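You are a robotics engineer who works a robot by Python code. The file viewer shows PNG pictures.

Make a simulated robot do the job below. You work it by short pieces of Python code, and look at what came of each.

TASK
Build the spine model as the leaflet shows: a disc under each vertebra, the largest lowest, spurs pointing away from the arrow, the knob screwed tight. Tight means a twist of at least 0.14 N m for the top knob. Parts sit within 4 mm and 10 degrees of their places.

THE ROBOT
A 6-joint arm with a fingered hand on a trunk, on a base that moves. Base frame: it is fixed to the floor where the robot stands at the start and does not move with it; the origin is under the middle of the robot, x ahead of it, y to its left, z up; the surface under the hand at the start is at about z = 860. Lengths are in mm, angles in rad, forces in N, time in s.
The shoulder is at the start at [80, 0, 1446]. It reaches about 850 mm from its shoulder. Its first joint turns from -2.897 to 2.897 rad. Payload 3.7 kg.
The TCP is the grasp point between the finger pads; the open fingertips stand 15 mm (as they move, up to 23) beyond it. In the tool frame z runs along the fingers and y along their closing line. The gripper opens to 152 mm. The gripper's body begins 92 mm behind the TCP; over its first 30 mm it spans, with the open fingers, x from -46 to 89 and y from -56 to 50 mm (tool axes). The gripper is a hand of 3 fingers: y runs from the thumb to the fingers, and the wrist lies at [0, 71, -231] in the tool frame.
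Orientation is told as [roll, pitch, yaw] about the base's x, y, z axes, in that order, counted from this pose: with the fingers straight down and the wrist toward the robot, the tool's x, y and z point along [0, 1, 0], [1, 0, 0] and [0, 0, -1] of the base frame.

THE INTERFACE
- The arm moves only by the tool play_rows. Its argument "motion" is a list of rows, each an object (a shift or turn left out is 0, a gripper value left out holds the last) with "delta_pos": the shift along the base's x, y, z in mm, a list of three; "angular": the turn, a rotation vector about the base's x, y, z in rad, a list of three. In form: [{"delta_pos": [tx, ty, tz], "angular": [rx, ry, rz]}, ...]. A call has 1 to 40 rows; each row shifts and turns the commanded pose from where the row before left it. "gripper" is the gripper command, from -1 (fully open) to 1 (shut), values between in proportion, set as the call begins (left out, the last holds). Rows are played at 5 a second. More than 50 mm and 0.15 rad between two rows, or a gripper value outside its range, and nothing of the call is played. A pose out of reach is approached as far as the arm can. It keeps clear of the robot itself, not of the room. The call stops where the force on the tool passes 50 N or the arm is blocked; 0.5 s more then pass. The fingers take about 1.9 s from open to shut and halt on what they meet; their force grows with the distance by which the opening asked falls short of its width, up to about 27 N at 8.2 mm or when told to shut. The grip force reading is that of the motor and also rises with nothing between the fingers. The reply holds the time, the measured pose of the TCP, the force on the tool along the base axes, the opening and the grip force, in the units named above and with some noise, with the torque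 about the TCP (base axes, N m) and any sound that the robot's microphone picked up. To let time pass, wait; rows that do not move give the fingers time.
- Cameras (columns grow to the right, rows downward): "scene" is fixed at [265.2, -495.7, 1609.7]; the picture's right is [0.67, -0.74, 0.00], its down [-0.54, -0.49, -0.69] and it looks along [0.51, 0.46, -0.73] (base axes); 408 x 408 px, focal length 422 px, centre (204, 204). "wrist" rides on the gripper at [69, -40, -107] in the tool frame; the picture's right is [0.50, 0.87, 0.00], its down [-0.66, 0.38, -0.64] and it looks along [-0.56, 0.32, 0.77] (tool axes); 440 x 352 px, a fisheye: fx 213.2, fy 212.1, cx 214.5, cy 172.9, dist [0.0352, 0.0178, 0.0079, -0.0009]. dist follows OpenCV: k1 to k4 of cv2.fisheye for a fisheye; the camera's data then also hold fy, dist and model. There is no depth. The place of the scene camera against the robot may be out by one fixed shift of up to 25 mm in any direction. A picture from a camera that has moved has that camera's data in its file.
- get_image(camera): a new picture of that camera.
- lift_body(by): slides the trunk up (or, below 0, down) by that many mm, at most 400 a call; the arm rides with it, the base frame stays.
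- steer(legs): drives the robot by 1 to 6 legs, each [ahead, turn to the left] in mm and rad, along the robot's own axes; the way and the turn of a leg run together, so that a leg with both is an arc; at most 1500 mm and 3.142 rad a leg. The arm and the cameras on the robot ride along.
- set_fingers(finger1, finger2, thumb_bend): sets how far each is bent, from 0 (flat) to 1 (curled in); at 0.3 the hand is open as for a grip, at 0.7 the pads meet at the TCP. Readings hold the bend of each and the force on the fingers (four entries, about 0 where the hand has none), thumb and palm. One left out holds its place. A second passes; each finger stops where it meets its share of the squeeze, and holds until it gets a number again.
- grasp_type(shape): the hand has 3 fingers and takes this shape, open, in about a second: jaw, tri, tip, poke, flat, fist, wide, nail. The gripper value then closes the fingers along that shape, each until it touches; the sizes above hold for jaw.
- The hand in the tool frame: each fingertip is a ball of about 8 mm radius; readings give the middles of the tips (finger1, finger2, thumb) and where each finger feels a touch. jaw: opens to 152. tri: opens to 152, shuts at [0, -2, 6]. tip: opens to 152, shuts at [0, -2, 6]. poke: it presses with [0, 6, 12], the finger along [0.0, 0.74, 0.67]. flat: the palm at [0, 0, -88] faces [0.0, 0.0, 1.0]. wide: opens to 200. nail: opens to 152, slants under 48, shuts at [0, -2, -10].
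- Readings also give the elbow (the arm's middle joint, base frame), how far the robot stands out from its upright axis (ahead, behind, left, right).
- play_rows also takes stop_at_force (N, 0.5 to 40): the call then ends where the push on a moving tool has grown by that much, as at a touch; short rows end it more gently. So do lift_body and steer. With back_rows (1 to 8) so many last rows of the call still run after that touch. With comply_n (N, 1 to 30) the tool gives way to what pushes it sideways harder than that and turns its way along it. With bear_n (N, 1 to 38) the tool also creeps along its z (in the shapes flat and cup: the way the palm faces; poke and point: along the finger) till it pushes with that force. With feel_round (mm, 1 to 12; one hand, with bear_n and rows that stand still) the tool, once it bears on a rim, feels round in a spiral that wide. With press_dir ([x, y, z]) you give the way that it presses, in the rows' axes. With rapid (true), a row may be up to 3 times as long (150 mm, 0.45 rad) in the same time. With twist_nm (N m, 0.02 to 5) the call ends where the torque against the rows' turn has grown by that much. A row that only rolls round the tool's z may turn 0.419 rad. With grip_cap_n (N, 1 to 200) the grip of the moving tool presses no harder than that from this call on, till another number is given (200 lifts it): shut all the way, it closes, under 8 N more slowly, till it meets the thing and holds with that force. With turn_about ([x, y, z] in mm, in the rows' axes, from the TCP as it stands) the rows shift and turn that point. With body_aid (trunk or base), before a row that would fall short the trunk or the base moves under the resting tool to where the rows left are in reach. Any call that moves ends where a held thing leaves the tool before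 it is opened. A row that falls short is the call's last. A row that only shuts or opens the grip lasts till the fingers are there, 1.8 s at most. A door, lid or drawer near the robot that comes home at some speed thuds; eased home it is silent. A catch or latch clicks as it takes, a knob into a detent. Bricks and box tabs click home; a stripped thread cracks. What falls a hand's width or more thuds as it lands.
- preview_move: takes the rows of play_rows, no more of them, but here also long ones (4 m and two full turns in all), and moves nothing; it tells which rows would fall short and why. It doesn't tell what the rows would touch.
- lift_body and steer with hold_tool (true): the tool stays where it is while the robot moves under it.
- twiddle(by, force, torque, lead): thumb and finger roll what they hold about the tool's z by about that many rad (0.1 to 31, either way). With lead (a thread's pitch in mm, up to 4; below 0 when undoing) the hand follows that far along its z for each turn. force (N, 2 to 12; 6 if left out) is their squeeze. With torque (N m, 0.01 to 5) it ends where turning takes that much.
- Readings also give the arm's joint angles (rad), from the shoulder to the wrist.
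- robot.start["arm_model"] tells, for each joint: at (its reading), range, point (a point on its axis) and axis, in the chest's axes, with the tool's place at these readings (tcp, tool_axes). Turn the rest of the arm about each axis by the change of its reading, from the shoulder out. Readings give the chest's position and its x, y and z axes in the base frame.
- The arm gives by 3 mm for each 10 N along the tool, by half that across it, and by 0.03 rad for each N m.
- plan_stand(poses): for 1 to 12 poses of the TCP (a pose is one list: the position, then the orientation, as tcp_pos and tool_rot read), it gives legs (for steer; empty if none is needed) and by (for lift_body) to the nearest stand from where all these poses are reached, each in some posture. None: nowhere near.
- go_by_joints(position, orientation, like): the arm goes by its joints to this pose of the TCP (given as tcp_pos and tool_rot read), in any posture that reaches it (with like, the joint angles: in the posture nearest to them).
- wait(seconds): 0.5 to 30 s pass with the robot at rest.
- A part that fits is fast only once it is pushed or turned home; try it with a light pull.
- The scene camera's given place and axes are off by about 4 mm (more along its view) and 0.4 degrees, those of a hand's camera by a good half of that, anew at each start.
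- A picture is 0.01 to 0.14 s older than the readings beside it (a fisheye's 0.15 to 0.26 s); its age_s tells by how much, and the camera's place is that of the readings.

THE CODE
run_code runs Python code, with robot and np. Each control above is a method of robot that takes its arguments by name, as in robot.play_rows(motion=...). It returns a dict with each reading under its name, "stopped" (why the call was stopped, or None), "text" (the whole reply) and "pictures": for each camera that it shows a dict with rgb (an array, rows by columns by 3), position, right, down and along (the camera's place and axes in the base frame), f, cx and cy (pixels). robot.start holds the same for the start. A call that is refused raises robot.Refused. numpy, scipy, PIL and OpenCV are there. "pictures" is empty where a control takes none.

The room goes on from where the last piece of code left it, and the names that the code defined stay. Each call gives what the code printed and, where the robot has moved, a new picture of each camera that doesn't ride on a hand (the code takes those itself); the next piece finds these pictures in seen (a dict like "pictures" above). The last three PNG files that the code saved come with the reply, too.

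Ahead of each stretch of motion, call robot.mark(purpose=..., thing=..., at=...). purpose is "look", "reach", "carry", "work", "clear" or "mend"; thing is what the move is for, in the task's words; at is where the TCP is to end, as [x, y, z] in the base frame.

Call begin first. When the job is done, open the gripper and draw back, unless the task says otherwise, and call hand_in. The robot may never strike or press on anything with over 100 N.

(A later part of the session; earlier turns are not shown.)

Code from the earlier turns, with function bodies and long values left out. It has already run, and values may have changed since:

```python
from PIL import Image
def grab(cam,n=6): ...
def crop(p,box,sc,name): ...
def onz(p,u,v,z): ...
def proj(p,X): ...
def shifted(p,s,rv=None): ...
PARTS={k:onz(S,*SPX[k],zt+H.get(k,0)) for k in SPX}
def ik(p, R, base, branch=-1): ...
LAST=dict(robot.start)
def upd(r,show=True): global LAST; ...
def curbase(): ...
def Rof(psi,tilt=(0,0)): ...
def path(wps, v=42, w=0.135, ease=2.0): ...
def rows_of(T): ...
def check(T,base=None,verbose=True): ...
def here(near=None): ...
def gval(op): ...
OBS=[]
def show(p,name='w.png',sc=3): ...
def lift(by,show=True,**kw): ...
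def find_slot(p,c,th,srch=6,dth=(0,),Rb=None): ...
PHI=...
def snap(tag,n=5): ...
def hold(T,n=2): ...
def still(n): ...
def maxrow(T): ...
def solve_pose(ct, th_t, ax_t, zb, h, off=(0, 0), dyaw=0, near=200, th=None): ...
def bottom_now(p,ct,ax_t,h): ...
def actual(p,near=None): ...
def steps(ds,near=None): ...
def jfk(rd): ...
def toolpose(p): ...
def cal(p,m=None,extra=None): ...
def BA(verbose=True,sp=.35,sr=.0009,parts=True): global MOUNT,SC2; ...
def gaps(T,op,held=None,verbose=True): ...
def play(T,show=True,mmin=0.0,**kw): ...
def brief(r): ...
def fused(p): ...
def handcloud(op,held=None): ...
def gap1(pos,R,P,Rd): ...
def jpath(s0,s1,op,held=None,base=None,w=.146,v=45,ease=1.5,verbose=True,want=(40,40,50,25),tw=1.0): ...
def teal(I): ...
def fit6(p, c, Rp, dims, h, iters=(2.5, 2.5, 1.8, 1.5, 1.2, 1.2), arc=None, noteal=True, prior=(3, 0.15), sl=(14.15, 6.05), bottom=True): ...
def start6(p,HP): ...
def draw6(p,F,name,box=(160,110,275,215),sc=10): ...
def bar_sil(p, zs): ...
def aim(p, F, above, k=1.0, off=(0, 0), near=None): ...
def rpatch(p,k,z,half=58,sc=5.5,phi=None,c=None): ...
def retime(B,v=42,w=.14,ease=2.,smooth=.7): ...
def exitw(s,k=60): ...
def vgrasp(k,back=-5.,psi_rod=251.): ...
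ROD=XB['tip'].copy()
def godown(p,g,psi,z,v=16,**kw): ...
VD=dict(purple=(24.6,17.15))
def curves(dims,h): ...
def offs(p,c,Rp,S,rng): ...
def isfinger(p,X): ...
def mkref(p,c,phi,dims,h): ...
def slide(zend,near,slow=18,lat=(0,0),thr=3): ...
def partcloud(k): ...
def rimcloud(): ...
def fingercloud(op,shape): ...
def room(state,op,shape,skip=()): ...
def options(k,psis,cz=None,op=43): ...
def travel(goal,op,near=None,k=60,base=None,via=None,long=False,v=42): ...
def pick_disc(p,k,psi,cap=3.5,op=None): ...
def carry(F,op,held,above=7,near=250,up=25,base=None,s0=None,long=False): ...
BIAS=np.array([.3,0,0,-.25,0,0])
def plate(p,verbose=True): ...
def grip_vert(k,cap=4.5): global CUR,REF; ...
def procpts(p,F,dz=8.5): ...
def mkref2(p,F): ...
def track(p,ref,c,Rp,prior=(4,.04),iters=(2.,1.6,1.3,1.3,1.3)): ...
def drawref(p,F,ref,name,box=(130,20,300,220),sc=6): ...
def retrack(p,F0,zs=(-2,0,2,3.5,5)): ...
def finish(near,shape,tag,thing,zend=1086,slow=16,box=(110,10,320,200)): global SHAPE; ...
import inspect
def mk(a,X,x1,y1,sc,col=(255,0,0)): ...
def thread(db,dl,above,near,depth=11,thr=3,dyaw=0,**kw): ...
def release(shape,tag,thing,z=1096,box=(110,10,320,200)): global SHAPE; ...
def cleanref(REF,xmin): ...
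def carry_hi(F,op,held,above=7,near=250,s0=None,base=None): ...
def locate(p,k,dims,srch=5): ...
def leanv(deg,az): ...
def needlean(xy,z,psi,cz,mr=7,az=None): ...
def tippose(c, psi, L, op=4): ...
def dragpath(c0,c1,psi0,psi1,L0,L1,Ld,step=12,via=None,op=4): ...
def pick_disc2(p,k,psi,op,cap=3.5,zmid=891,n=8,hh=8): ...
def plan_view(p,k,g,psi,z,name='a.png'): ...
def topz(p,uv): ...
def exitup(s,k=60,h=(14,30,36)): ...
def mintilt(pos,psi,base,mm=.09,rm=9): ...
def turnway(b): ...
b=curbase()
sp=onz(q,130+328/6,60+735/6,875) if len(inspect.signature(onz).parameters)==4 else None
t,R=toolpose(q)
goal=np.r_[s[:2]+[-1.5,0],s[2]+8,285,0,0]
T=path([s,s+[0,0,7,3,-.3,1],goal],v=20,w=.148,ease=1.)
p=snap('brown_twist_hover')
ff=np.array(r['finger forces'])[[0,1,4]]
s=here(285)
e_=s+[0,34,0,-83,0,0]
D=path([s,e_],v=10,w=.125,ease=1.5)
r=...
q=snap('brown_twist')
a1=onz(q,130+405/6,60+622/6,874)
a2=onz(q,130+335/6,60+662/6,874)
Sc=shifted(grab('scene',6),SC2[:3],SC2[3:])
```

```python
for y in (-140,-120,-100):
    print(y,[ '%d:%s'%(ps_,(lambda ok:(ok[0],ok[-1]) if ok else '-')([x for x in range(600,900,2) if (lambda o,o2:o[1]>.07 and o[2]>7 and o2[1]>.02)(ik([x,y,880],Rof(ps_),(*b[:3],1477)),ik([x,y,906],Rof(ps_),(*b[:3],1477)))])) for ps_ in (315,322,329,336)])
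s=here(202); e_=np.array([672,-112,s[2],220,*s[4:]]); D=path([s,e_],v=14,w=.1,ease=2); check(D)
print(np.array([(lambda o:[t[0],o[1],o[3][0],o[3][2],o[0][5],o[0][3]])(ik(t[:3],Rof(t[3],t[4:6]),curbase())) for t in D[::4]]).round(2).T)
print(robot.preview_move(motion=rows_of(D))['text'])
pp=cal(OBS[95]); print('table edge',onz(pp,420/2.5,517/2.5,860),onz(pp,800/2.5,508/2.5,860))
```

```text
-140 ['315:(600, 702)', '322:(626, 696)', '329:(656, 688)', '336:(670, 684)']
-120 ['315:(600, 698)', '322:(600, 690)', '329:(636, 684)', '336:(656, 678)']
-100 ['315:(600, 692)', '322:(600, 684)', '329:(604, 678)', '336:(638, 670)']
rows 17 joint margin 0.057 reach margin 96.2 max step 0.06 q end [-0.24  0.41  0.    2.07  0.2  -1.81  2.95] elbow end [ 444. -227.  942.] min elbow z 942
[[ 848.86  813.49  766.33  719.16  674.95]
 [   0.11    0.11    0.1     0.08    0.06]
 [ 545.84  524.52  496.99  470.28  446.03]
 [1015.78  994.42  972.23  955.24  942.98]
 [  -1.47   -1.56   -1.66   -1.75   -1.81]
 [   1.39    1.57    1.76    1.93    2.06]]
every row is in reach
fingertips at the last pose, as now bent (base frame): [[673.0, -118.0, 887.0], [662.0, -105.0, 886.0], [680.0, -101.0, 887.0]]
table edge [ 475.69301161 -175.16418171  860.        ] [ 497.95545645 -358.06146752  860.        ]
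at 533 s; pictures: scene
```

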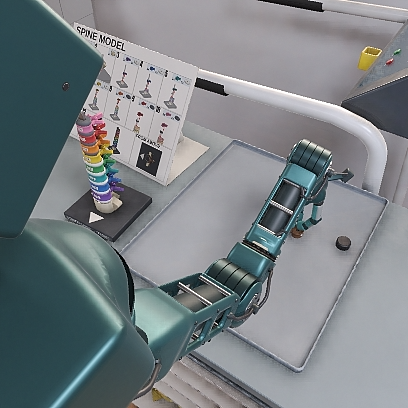

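```python
robot.mark(purpose='carry',thing='brown vertebra',at=D[-1,:3].round(1).tolist())
r=play(D,bear_n=3.2,press_dir=[0,0,-1])
q=snap('brown_drag3'); crop(q,(130,60,300,240),6,'a.png')
if r['stopped'] is None:
    robot.mark(purpose='reach',thing='brown vertebra',at=[667,-123,880])
    r=play(steps([[0,0,7],[-1,-1,9,1],[-1,-1,6,1]],220))
    r=play(still(1),gripper=gval(40),grip_cap_n=200)
    p=snap('brown_lie'); show(p,'w.png',2.5)
    f=find_slot(p,np.array([667,-121,880.3]),85,9,range(-20,21,5)); print(f['c'],f['th'],f['q'],f['dims'])
```

```text
t 536.8 tcp [672.6, -109.7, 897.2] F [0.7, -0.9, 4.6] w 2.2 gf 0.2 ff [4.9, 0.1, 0.1] chest z 1240.8 STOP: None
   | touch: [[9.0, 1.7, 15.7], -, -]
  snap 133 brown_drag3 tool [ 672.1 -109.8  896.5] [220.6   -0.35  -0.28] cmd [ 672.  -112.   897.3] [220.   -0.3   0.2]
t 538.0 tcp [669.3, -109.3, 916.4] F [-0.5, 0.6, 0.0] w 3.2 gf 0.0 ff [0.0, 0.1, 0.1] chest z 1241.1 STOP: None
t 539.0 tcp [669.3, -109.3, 916.4] F [-0.07, 0.25, -0.04] w 40.9 gf 0.1 ff [0.0, 0.0, 0.0] chest z 1241.1 STOP: None
  snap 134 brown_lie tool [ 669.7 -109.7  916.2] [222.36  -0.39  -0.08] cmd [ 670.  -114.   919.3] [222.   -0.3   0.2]
[ 667.74780783 -120.48922017  880.3       ] 103.4593779636394 0.9304077262453314 [14.24517299  6.28183791]
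at 539 s; pictures: scene, a.png, w.png
```

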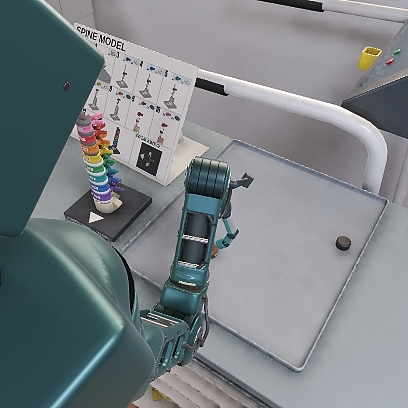

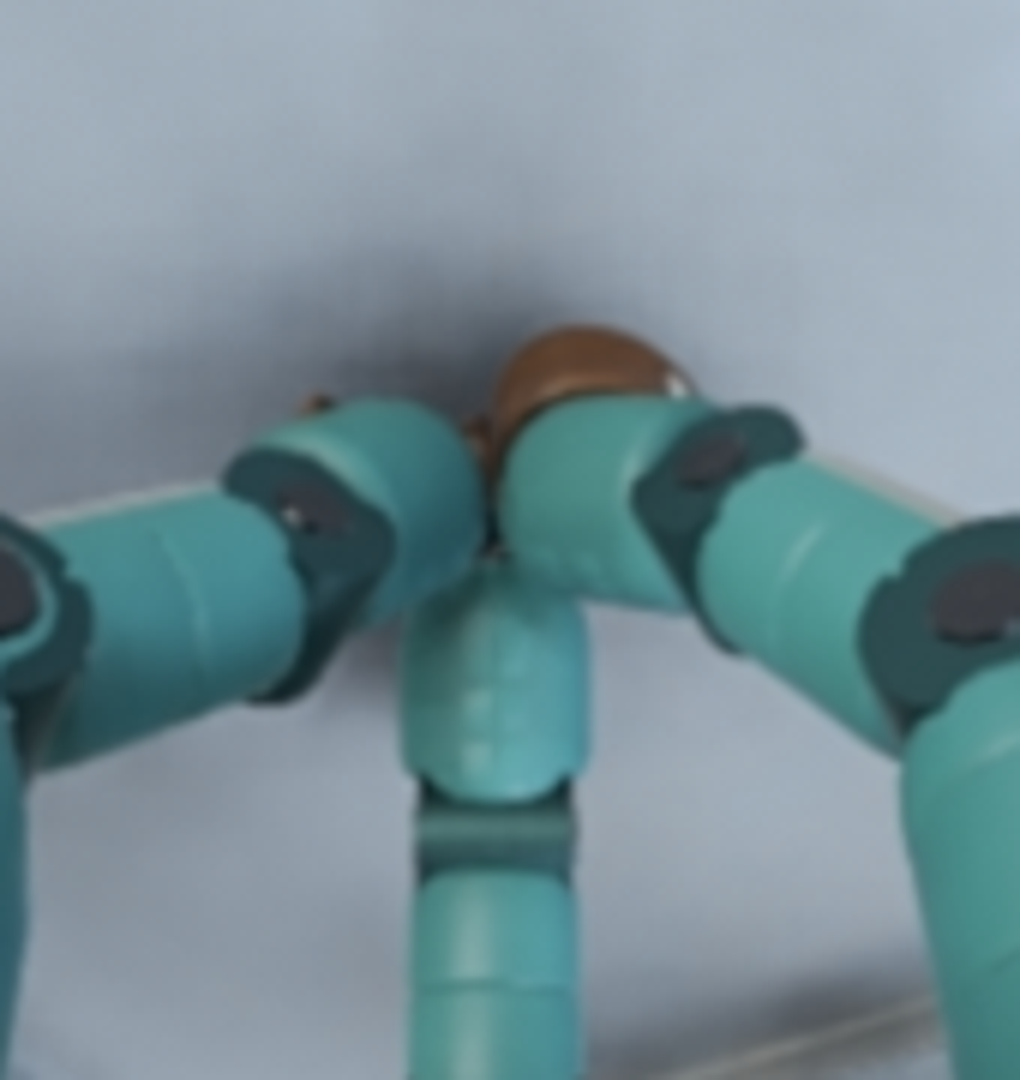

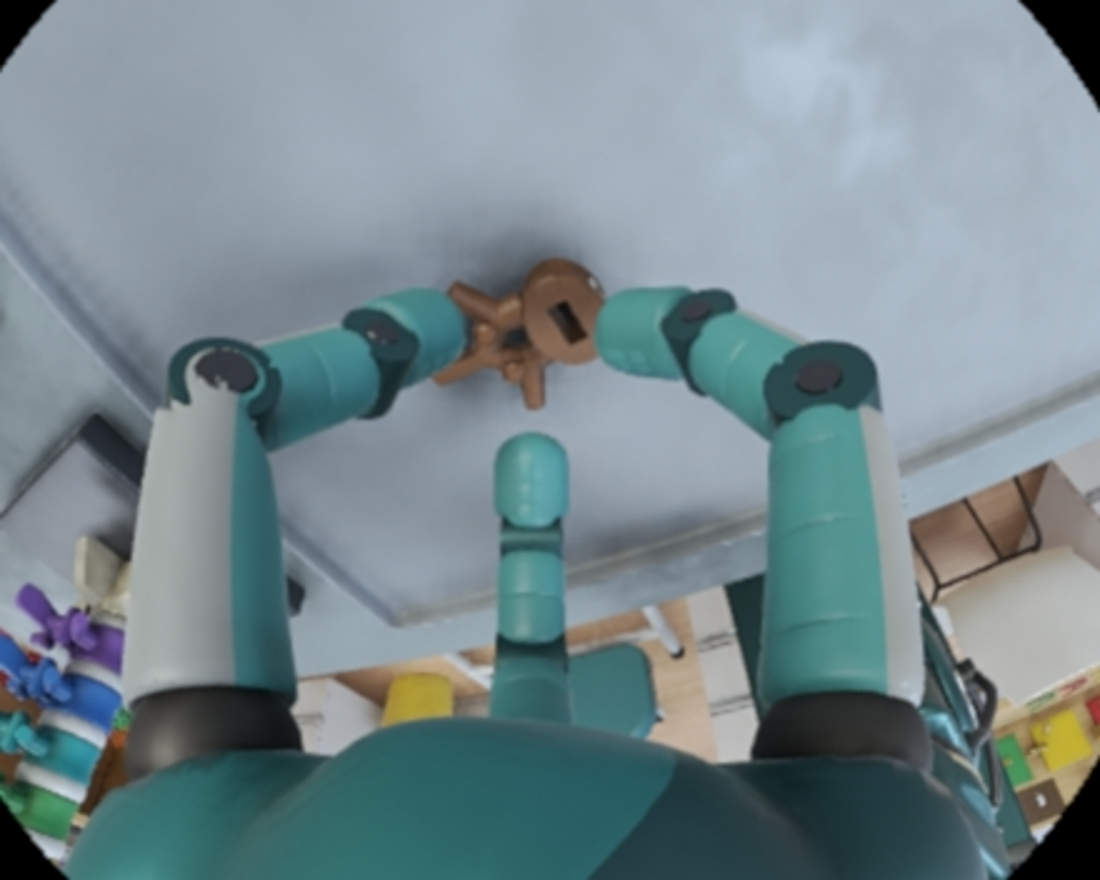

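```python
PARTS['brown']=f['c'].copy(); PHI['brown']=f['th']; f,e=locate(p,'brown',VD['brown']); plan_view(p,'brown',*vgrasp('brown',back=-2.6),880.3)
print([j['range'] for j in robot.start['arm_model']['joints']] if 'joints' in robot.start['arm_model'] else robot.start['arm_model'])
g,psi=vgrasp('brown',back=-2.6); bb=(*curbase()[:3],1478); print(g,psi)
for dx in (0,5,10,15):
    print(dx,[ '%d: %.2f/%.0f'%(z,ik([g[0]+dx,g[1]+dx*.4,z],Rof(psi),bb)[0][5]+2.01,ik([g[0]+dx,g[1]+dx*.4,z],Rof(psi),bb)[2]) for z in (880,888,895,902,910,917)])
print([mintilt(np.r_[g,z],psi,bb,.06,8).round(1) for z in (880,888,895,902,910)])
```

```text
brown slot [0. 0. 0.] th 103.5 [14.2  6.3] q 0.93 | ell [0.6 0.  0. ] th 106.8 [16.14 12.76] q 0.56
{'at': [0.0918, 0.87371, 0.0, 0.44104, -0.0651, -2.0101, -0.09809], 'range': [[-2.86234, 2.86234], [-1.15192, 2.16421], [0.0, 0.0], [0.03491, 2.56563], [-2.86234, 2.86234], [-2.00713, 0.95993], [-3.00197, 3.00197]], 'point': [[79.9, 0.0, 98.3], [79.9, 0.0, 0.1], [158.1, -7.2, -65.7], [363.0, -26.0, -192.1], [434.8, -32.6, -247.3], [606.2, -48.4, -292.3], [561.2, -48.4, -345.9]], 'axis': [[0.0, 0.0, -1.0], [-0.0916, -0.9958, 0.0], [0.0, 0.0, 0.0], [-0.0916, -0.9958, 0.0], [0.9633, -0.0886, -0.2532], [-0.075, -0.9952, 0.063], [-0.6428, 0.0, -0.7661]], 'slides': [False, False, False, False, False, False, False], 'tcp': [535.5, -48.4, -522.9], 'tool_axes': [[0.0, 1.0, 0.0], [1.0, 0.0, 0.0], [0.0, 0.0, -1.0]]}
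[ 668.35297319 -123.01781165] 343.7593779636394
0 ['880: 0.18/10', '888: 0.13/14', '895: 0.09/19', '902: 0.05/23', '910: 0.01/28', '917: -0.02/32']
5 ['880: 0.22/5', '888: 0.16/10', '895: 0.11/14', '902: 0.07/19', '910: 0.03/23', '917: -0.00/27']
10 ['880: 0.29/1', '888: 0.20/6', '895: 0.15/10', '902: 0.10/14', '910: 0.06/19', '917: 0.02/23']
15 ['880: 0.35/-3', '888: 0.27/2', '895: 0.19/6', '902: 0.14/10', '910: 0.09/14', '917: 0.05/18']
[array([0., 0.]), array([0., 0.]), array([0., 0.]), array([-0.6,  1.5]), array([-1.5,  4.6])]
at 539 s; pictures: a.png
```

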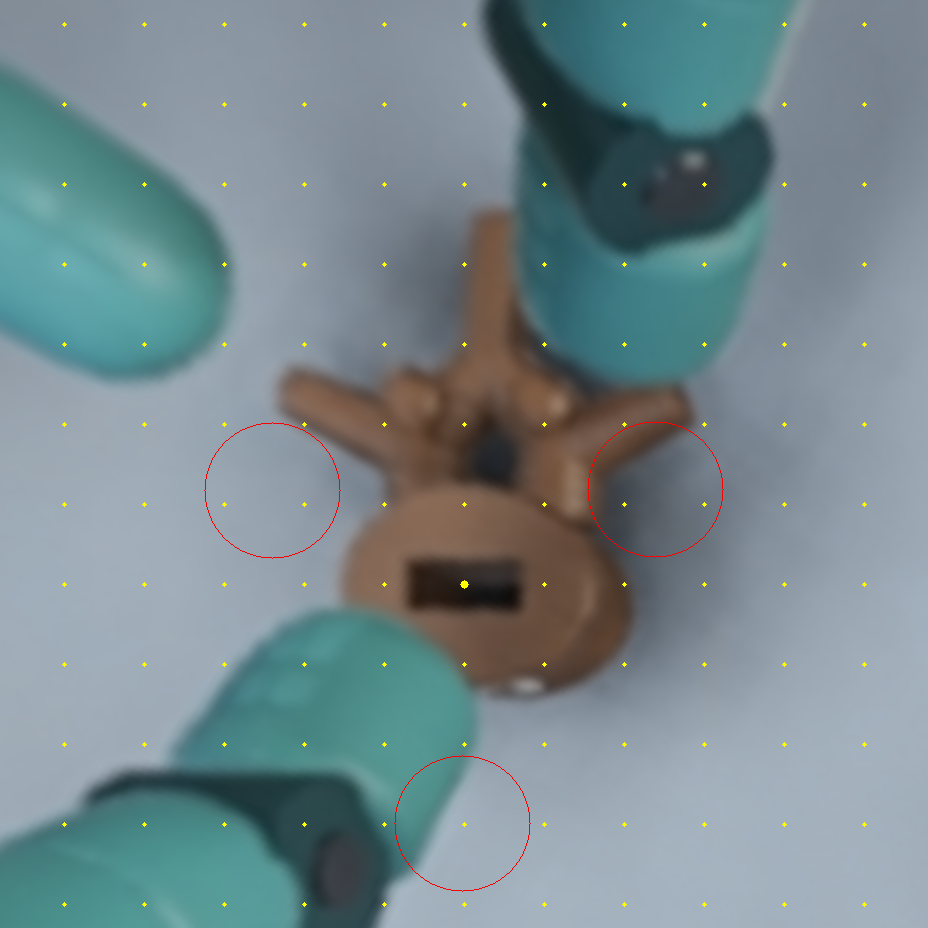

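```python
p_before=np.array(jfk(LAST)[0]); r=lift(1478-LAST['chest position'][2],hold_tool=True); upd(robot.wait(seconds=.5)); print(np.array(jfk(LAST)[0])-p_before,LAST['joint angles'])
p=snap('brown_up'); g,psi=vgrasp('brown',back=-3.8,psi_rod=251.3)
s=here(222); off=s-actual(p,222); goal=np.array([g[0]+2,g[1]+1,902,psi,0,0])+off*[1,1,1,0,0,0]
T=path([s,s+(goal-s)*[.6,.6,.75,.5,.5,.5],goal],v=20,w=.147,ease=1.2); check(T)
pv=robot.preview_move(motion=rows_of(np.vstack([T,T[-1]-[2,1,11,0,0,0],T[-1]-[2,1,23,0,0,0]]))); print(pv['text']); assert 'every row' in pv['text']
r=play(hold(T,2)); print(r['joint angles'])
p=snap('brown_hover'); f,e=locate(p,'brown',VD['brown']); show(p,'w.png',2.5); print(LAST['fingertips'])
PARTS['brown']=f['c'].copy(); PHI['brown']=(f['th']*2+e['th'])/3
g,psi=vgrasp('brown',back=-3.8,psi_rod=251.3); plan_view(p,'brown',g,psi,PARTS['brown'][2])
```

```text
t 543.1 tcp [669.3, -109.2, 916.2] F [0.1, 0.2, 0.5] w 41.3 gf 0.1 ff [0.1, 0.1, 0.1] chest z 1478.7 STOP: None
t 543.6 tcp [669.3, -109.2, 916.6] F [-0.08, -0.16, 0.12] w 41.3 gf 0.1 ff [0.1, 0.0, 0.0] chest z 1478.6 STOP: None
[-0.23911698 -0.00288209  0.37129544] [-0.246, 0.166, 0.0, 1.536, 0.253, -1.051, 2.735]
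  snap 135 brown_up tool [ 669.6 -109.6  916.5] [222.34  -0.38  -0.06] cmd [ 670.  -114.   919.3] [222.   -0.3   0.2]
rows 16 joint margin 0.036 reach margin 22.8 max step 0.18 q end [-0.17  0.6   0.    0.79  0.4  -1.97  0.63] elbow end [ 500. -223. 1217.] min elbow z 1148
every row is in reach
fingertips at the last pose, as now bent (base frame): [[689.0, -104.0, 873.0], [676.0, -151.0, 873.0], [642.0, -117.0, 873.0]]
t 547.3 tcp [670.7, -122.9, 901.1] F [-0.16, -0.33, -0.74] w 41.3 gf 0.1 ff [0.1, 0.1, 0.0] chest z 1478.6 STOP: None
[-0.176, 0.62, 0.0, 0.74, 0.394, -1.95, 0.62]
  snap 136 brown_hover tool [ 670.8 -122.9  901.9] [344.7    0.08   0.36] cmd [ 671.1 -127.6  904.7] [344.06  -0.    -0.  ]
   brown slot [ 0.9 -0.3  0. ] th 101.8 [14.1  5.8] q 0.96 | ell [ 0.8 -0.3  0. ] th 103.1 [16.06 12.08] q 0.74
[[24.4, 13.2, 5.9], [-23.8, 13.4, 5.4], [0.5, -27.9, 6.2]]
at 547 s; pictures: scene, w.png, a.png
```

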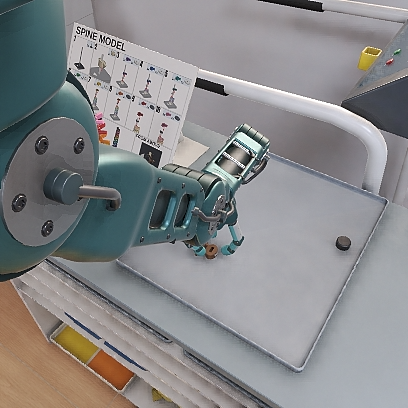

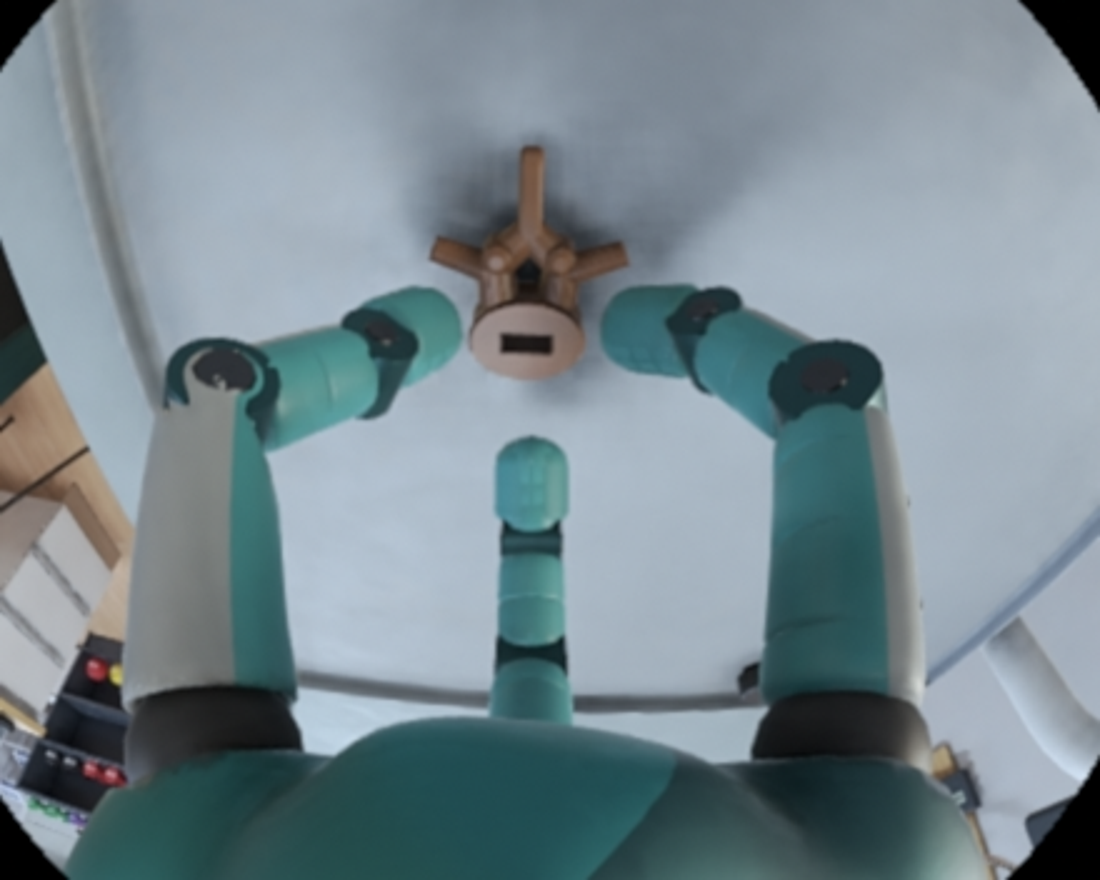

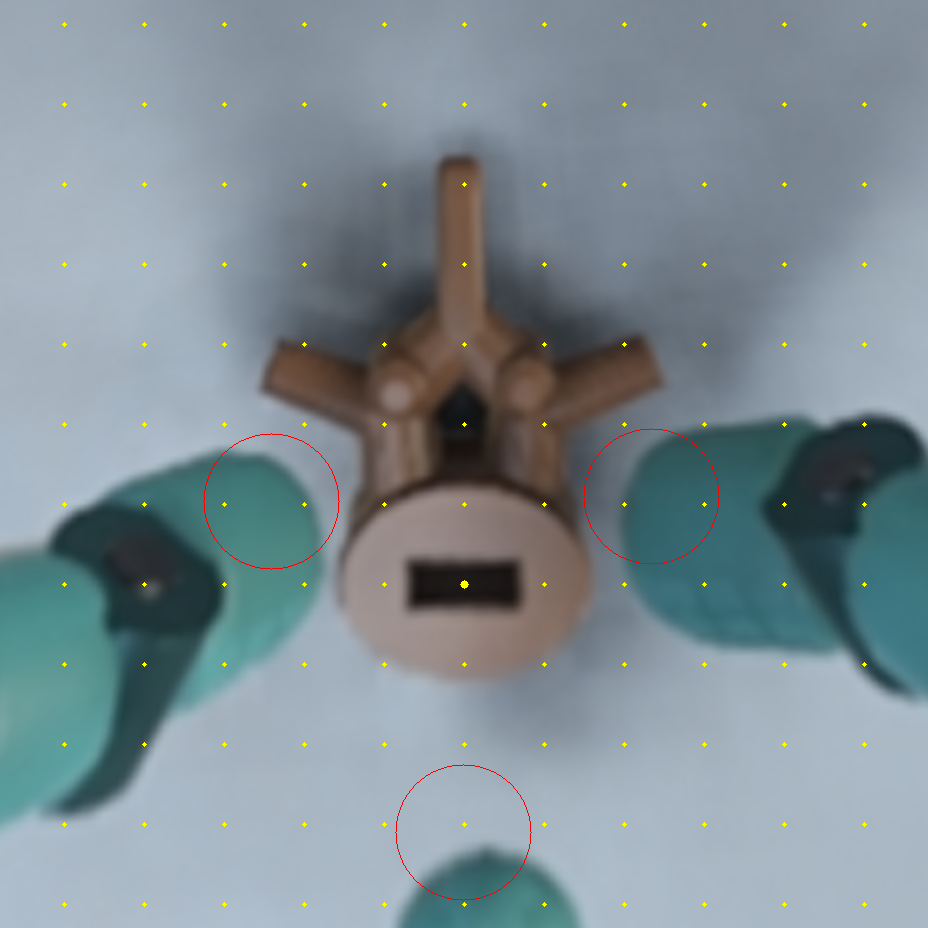

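```python
PHI['brown']=102.7; VD['brown']=(15.7,12.1); g,psi=vgrasp('brown',back=-3.3,psi_rod=251.5); near=here(psi)[3]; tgt=here(near)+(np.array([*g,880.6,psi,0,0])-actual(p,near))*[1,1,1,1,.7,.7]
mid=tgt.copy(); mid[2]=tgt[2]+14; r=play(path([here(near),mid,tgt],v=10,w=.1,ease=1.5),stop_at_force=3)
if r['stopped'] is None:
    q,F0=grip_vert('brown',cap=3.0); REF=mkref2(q,F0); cleanref(REF,VD['brown'][1]+7); drawref(q,F0,REF,'a.png')
    G=dict(F0); G['ct']=np.r_[F0['ct'][:2],3.]; G['ax']=np.array([0,0,1.]); b=curbase(); BIAS[:3]=[.5,-4.3,1.5]
    want=solve_pose(G['ct'],G['th'],G['ax'],ROD[2]+6,G['h'],near=251)+BIAS; s=here(343); d=np.array([.6,-.8])
    W=np.array([[680,-110,908,333,0,0],[690,-70,945,317,0,0],[692,0,1025,295,0,0]],float)
    B=path(np.vstack([s+[0,0,14,0,0,0],W,[682,50,1140,272,0,0],[*(want[:2]+d*65),want[2]+13,want[3]+8,0,0],[*(want[:2]+d*12),want[2]+13,want[3],0,0],want]),v=10,w=.03,ease=.01)
    T=retime(np.vstack([s,B]),w=.147,v=42,smooth=.35); check(T); gaps(T[2:-1],27,(30,20)); print(maxrow(T)); print(T.round(0)[::2],T[-1].round(1))
    print(robot.preview_move(motion=rows_of(T[:41]))['text'])
```

```text
t 548.8 tcp [668.6, -125.1, 880.6] F [-0.3, -0.5, 1.6] w 41.4 gf 0.0 ff [0.2, 0.1, 1.4] chest z 1478.7 STOP: None
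   | touch: [-, -, [0.0, -30.9, 15.0]]
t 550.5 tcp [668.6, -125.3, 880.6] F [-0.61, 0.03, 2.55] w 26.7 gf 3.5 ff [2.6, 2.1, 5.4] chest z 1478.6 STOP: None
   | touch: [[13.9, 8.9, 5.7], [-8.0, 5.9, 5.2], [-0.7, -20.4, 10.8]]
[[19.8, 11.9, 5.9], [-15.5, 8.3, 6.4], [0.1, -21.3, 6.1]]
  snap 137 brown_grip tool [ 669.5 -125.1  881. ] [343.49  -0.13  -0.15] cmd [ 669.7 -128.7  883.4] [342.86  -0.06  -0.25]
   moved [ 0.9 -1.8  0. ] 1.0 [14.08  6.01]
   in hand [ 2.44 -0.69  0.68] 120.2
   ref {'slot': 26, 'top': 57, 'bot': 56}
rows 15 joint margin 0.070 reach margin 12.6 max step 0.22 q end [-0.78  0.75  0.    1.64  0.2  -1.71  2.93] elbow end [ 444.  -85. 1252.] min elbow z 1218
   gaps: rod 14 stack 27 leaflet 137
(np.float64(40.70044854829064), np.float64(0.14246632366307832))
[[ 670. -129.  883.  343.   -0.   -0.]
 [ 678. -115.  905.  335.   -0.   -0.]
 [ 689.  -76.  939.  319.    0.    0.]
 [ 692.  -24.  993.  303.    0.    0.]
 [ 691.   18. 1063.  287.    0.    0.]
 [ 682.   49. 1137.  273.    0.    0.]
 [ 641.   84. 1196.  260.    0.    0.]
 [ 597.  138. 1194.  250.    0.    0.]] [ 592.1  144.5 1188.1  250.2    0.     0. ]
every row is in reach
fingertips at the last pose, as now bent (base frame): [[607.0, 130.0, 1179.0], [575.0, 146.0, 1179.0], [599.0, 169.0, 1179.0]]
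at 550 s; pictures: scene, a.png
```

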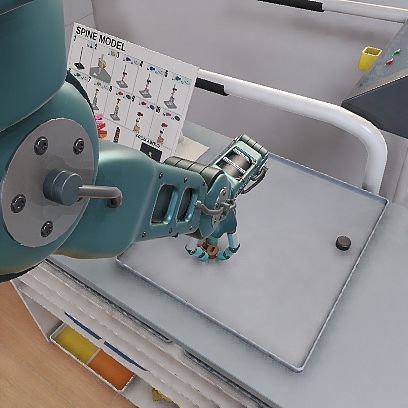

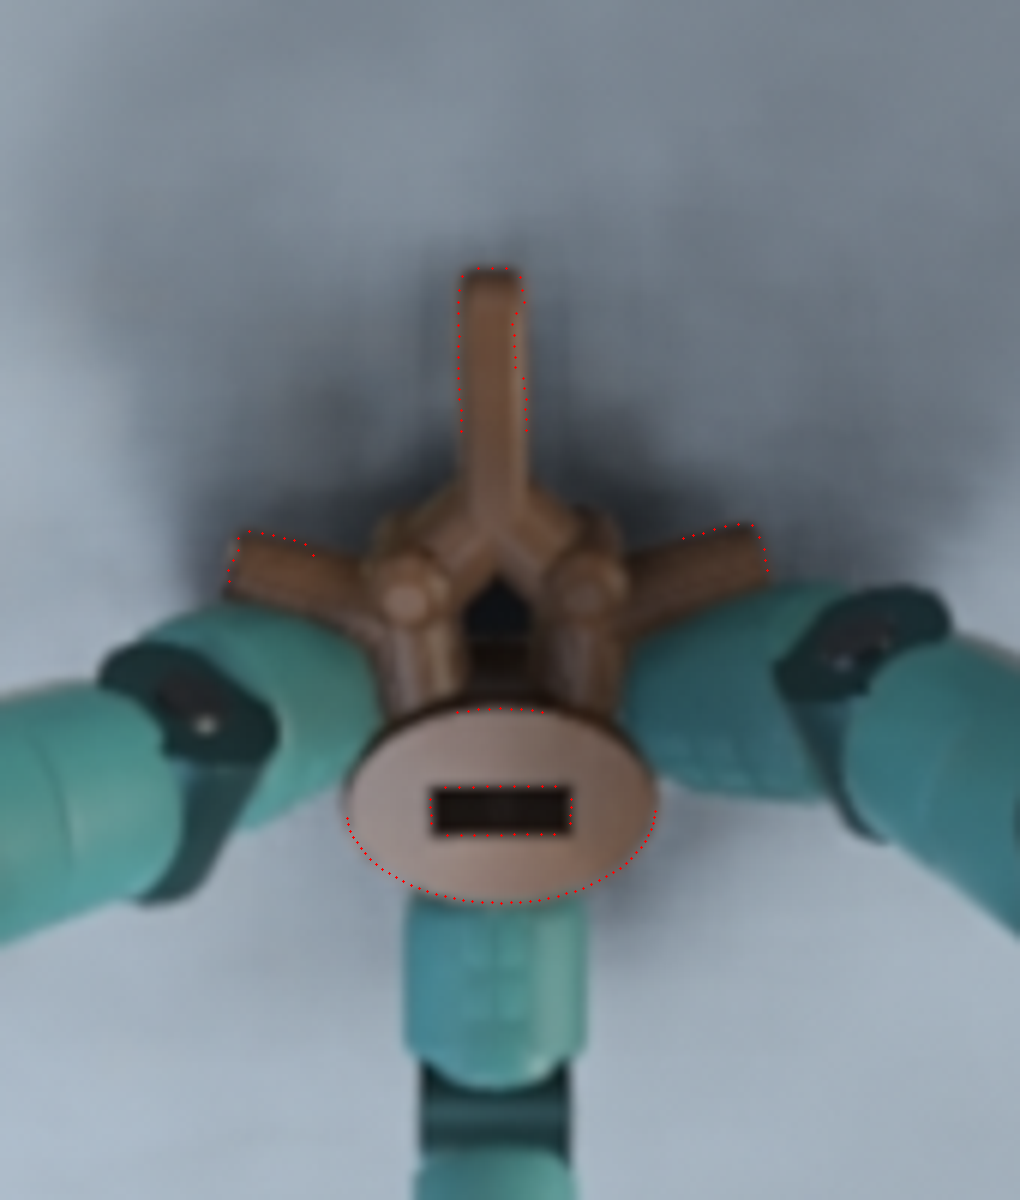

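```python
print(len(T), np.round(T[-1][0],1) if isinstance(T[-1],(tuple,list)) else T[-1])
robot.mark(purpose='carry',thing='brown vertebra',at=[592.1,148.6,1150.0])
r=play(hold(T,3))
p=snap('brown_over')
F=retrack(p,F0,zs=(-1,.6,2,3.5,5,7))
print(F['ct'],F['ax'],F['h'])
print(bottom_now(p,F['ct'],F['ax'],F['h']))
print(bottom_now(p,F0['ct'],F0['ax'],F0['h']))
import inspect
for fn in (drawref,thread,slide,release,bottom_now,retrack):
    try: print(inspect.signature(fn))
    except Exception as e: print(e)
```

```text
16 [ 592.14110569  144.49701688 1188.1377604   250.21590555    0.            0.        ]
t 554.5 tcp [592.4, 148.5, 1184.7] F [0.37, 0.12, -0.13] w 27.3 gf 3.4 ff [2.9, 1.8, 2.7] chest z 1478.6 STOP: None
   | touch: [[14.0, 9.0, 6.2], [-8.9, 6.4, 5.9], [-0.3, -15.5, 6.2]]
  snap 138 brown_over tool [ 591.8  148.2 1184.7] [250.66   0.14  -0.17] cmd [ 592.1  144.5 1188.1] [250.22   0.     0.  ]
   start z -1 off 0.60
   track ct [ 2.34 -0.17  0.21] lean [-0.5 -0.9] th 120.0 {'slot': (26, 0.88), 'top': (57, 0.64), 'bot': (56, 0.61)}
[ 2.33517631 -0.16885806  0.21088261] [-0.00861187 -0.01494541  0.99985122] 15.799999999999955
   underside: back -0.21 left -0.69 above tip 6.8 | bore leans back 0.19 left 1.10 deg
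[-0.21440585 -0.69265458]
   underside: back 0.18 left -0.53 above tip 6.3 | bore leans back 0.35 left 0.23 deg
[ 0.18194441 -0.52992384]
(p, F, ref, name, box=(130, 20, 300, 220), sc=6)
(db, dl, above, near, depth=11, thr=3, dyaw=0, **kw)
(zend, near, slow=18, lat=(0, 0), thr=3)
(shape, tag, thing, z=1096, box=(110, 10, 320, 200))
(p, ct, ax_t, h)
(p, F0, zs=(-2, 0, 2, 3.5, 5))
at 554 s; pictures: scene
```

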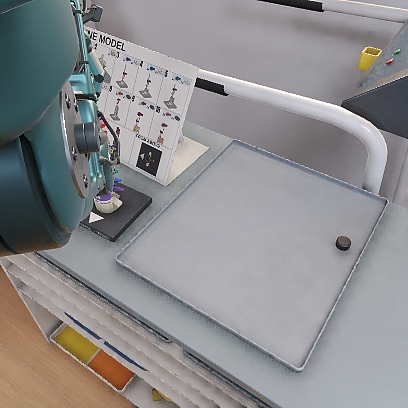

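```python
drawref(p,F,REF,'a.png')
import inspect
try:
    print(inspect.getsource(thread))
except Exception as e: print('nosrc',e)
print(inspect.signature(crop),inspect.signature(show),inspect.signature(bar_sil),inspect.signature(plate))
from PIL import Image
Image.fromarray(p['rgb']).resize((1320,1056),Image.LANCZOS).save('b.png')
print(F['th'],F0['th'])
```

```text
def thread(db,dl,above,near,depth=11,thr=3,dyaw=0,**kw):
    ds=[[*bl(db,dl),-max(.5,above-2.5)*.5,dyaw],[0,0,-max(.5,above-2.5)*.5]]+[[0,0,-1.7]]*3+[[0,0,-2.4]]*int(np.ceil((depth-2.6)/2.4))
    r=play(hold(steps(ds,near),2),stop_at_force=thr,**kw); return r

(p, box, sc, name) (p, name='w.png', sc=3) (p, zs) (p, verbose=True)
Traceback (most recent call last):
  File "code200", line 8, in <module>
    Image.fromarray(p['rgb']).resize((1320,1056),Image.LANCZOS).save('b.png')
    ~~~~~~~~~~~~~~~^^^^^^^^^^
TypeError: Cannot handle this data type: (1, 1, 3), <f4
at 554 s; pictures: a.png
```

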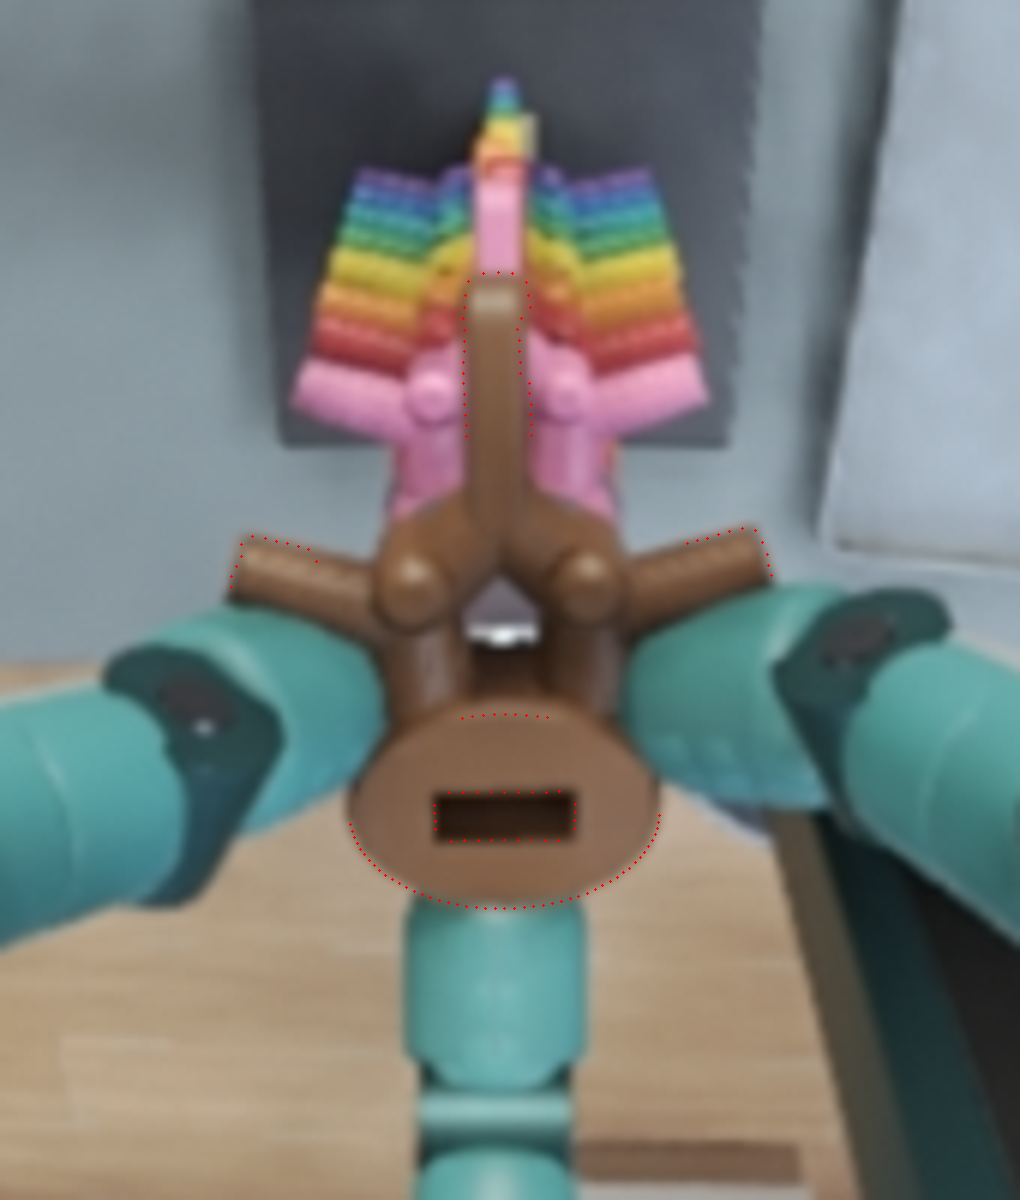

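```python
r=thread(0.45,1.05,6.5,250,depth=17,thr=3)
p=snap('brown_on')
F1=retrack(p,F,zs=(-1,.6,2,3.5,5))
print(bottom_now(p,F1['ct'],F1['ax'],F1['h']))
drawref(p,F1,REF,'a.png')
```

```text
t 557.6 tcp [591.8, 149.2, 1162.2] F [0.17, -0.21, 0.16] w 27.9 gf 2.4 ff [2.9, 1.9, 2.5] chest z 1478.6 STOP: None
   | touch: [[13.7, 8.4, 5.5], [-9.0, 5.7, 5.8], [0.4, -15.1, 5.9]]
  snap 139 brown_on tool [ 592.3  149.1 1162.1] [250.69   0.18  -0.2 ] cmd [ 592.4  145.6 1164.6] [250.22   0.     0.  ]
   start z -1 off 0.20
   track ct [ 2.21 -0.27  0.2 ] lean [-0.8 -0.6] th 120.0 {'slot': (26, 0.66), 'top': (57, 0.64), 'bot': (56, 0.69)}
   underside: back 0.22 left 0.18 above tip -15.8 | bore leans back -0.15 left 0.99 deg
[0.21967014 0.17986585]
at 558 s; pictures: scene, a.png
```

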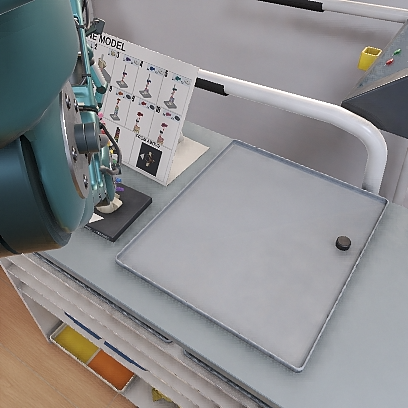

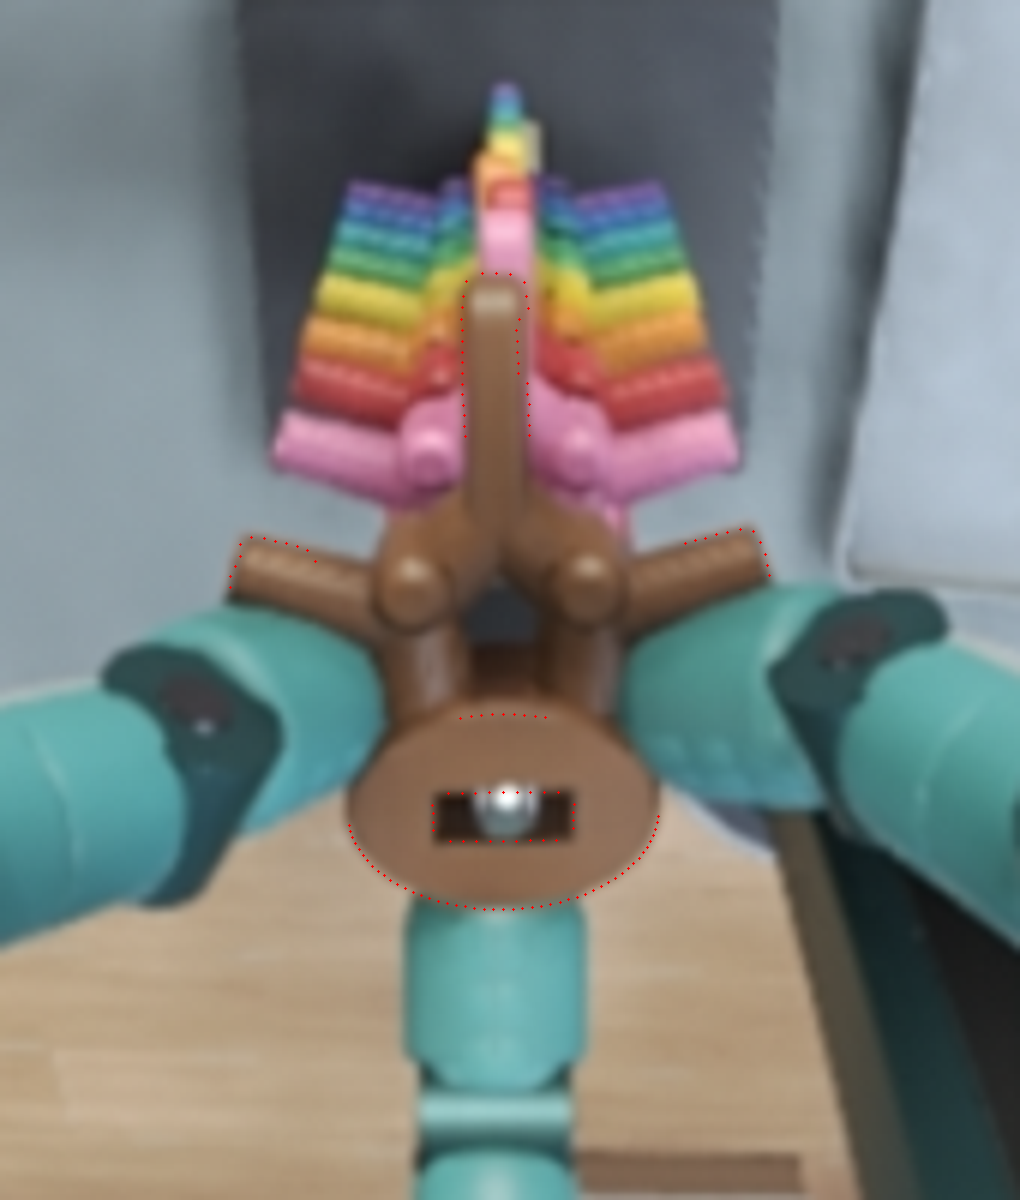

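```python
r=play(hold(steps([[0,0,-3]]*3+[[0,0,-1.5]]*3,250),2),stop_at_force=2.5)
p=snap('brown_down')
F2=retrack(p,F1,zs=(-3,-1.5,0,2))
print(bottom_now(p,F2['ct'],F2['ax'],F2['h']))
drawref(p,F2,REF,'a.png')
```

```text
t 559.3 tcp [592.9, 150.3, 1147.2] F [-0.24, -0.4, 0.15] w 27.9 gf 2.6 ff [3.0, 1.8, 2.3] chest z 1478.6 STOP: None
   | touch: [[14.9, 9.0, 5.7], [-9.1, 5.7, 5.7], [-0.6, -15.0, 5.3]]
  snap 140 brown_down tool [ 592.1  149.8 1148.4] [250.65   0.16  -0.2 ] cmd [ 592.4  145.6 1151.1] [250.22   0.     0.  ]
   start z -3 off 99.00
   track ct [ 2.22 -0.23  0.33] lean [-1.7  0.5] th 120.0 {'slot': (23, 0.39), 'top': (57, 0.6), 'bot': (56, 0.67)}
   underside: back -0.17 left 0.74 above tip -29.6 | bore leans back -1.48 left 0.56 deg
[-0.17370649  0.74216911]
at 559 s; pictures: scene, a.png
```

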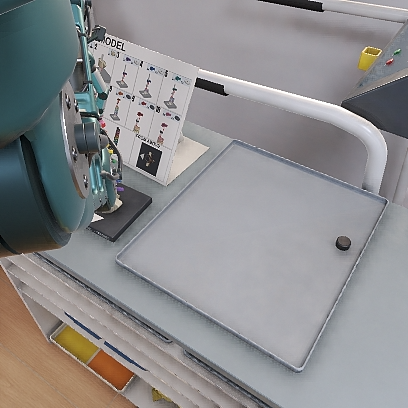

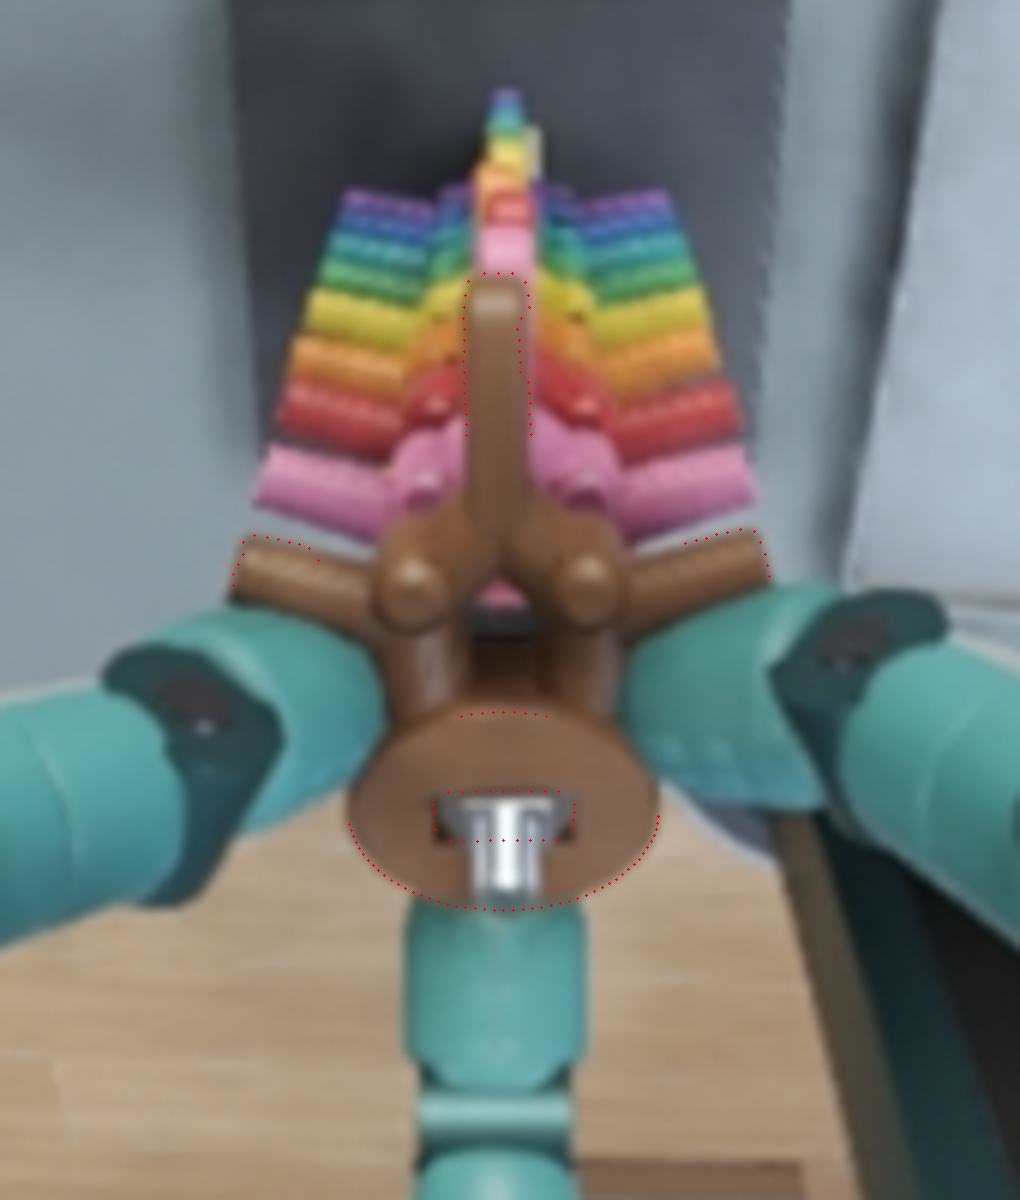

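```python
import cv2
K0=np.array([876,-322,880.])
L=[]
for i,o in enumerate(OBS):
    try:
        d=np.linalg.norm(np.array(o['position'])-K0); uv=np.ravel(proj(o,K0[None]))
        h,w=o['rgb'].shape[:2]
        if 10<uv[0]<w-10 and 10<uv[1]<h-10 and np.dot(K0-o['position'],o['along'])>0: L.append((round(d),i,np.round(uv)))
    except Exception as e: pass
L.sort(key=lambda x:x[0]); print(L[:25])
```

```text
[(129, 130, array([281.,  49.])), (142, 132, array([331.,  26.])), (160, 118, array([ 96., 161.])), (164, 64, array([286., 224.])), (182, 108, array([360., 173.])), (184, 69, array([417., 114.])), (185, 117, array([111., 137.])), (187, 131, array([297., 175.])), (189, 63, array([276., 187.])), (207, 107, array([343., 148.])), (208, 68, array([387.,  91.])), (220, 129, array([362., 246.])), (234, 100, array([417., 199.])), (285, 35, array([114., 257.])), (306, 34, array([122., 227.])), (319, 102, array([423., 195.])), (326, 5, array([380., 180.])), (326, 6, array([380., 180.])), (328, 4, array([379., 180.])), (357, 86, array([418., 231.])), (370, 85, array([404., 213.])), (372, 137, array([313., 283.])), (380, 136, array([304., 274.])), (384, 9, array([361.,  85.])), (386, 46, array([414., 241.]))]
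at 559 s; pictures: none, as the robot has not moved
```

```python
ids=[130,132,118,64,108,69,117,131,63,107,68,129]
tiles=[]
for i in ids:
    q=cal(OBS[i]); uv=proj(q,K0); 
    a=np.clip(q['rgb'],0,255).astype(np.float32)
    hw=36; sc=5.5
    g=np.arange(-hw,hw,1/sc); U,V=np.meshgrid(uv[0]+g,uv[1]+g)
    t=cv2.remap(a,U.astype(np.float32),V.astype(np.float32),cv2.INTER_CUBIC)
    t=(255*(np.clip(t,0,255)/255)**0.6).astype(np.uint8).copy()
    d=K0-q['position']; el=np.degrees(np.arctan2(-d[2],np.hypot(d[0],d[1])))
    cv2.putText(t,f'{i} el{el:.0f}',(5,20),0,.7,(255,0,0),2)
    tiles.append(t)
Image.fromarray(np.vstack([np.hstack(tiles[k*4:k*4+4]) for k in range(3)])).save('a.png')
```

```text
at 559 s; pictures: a.png
```

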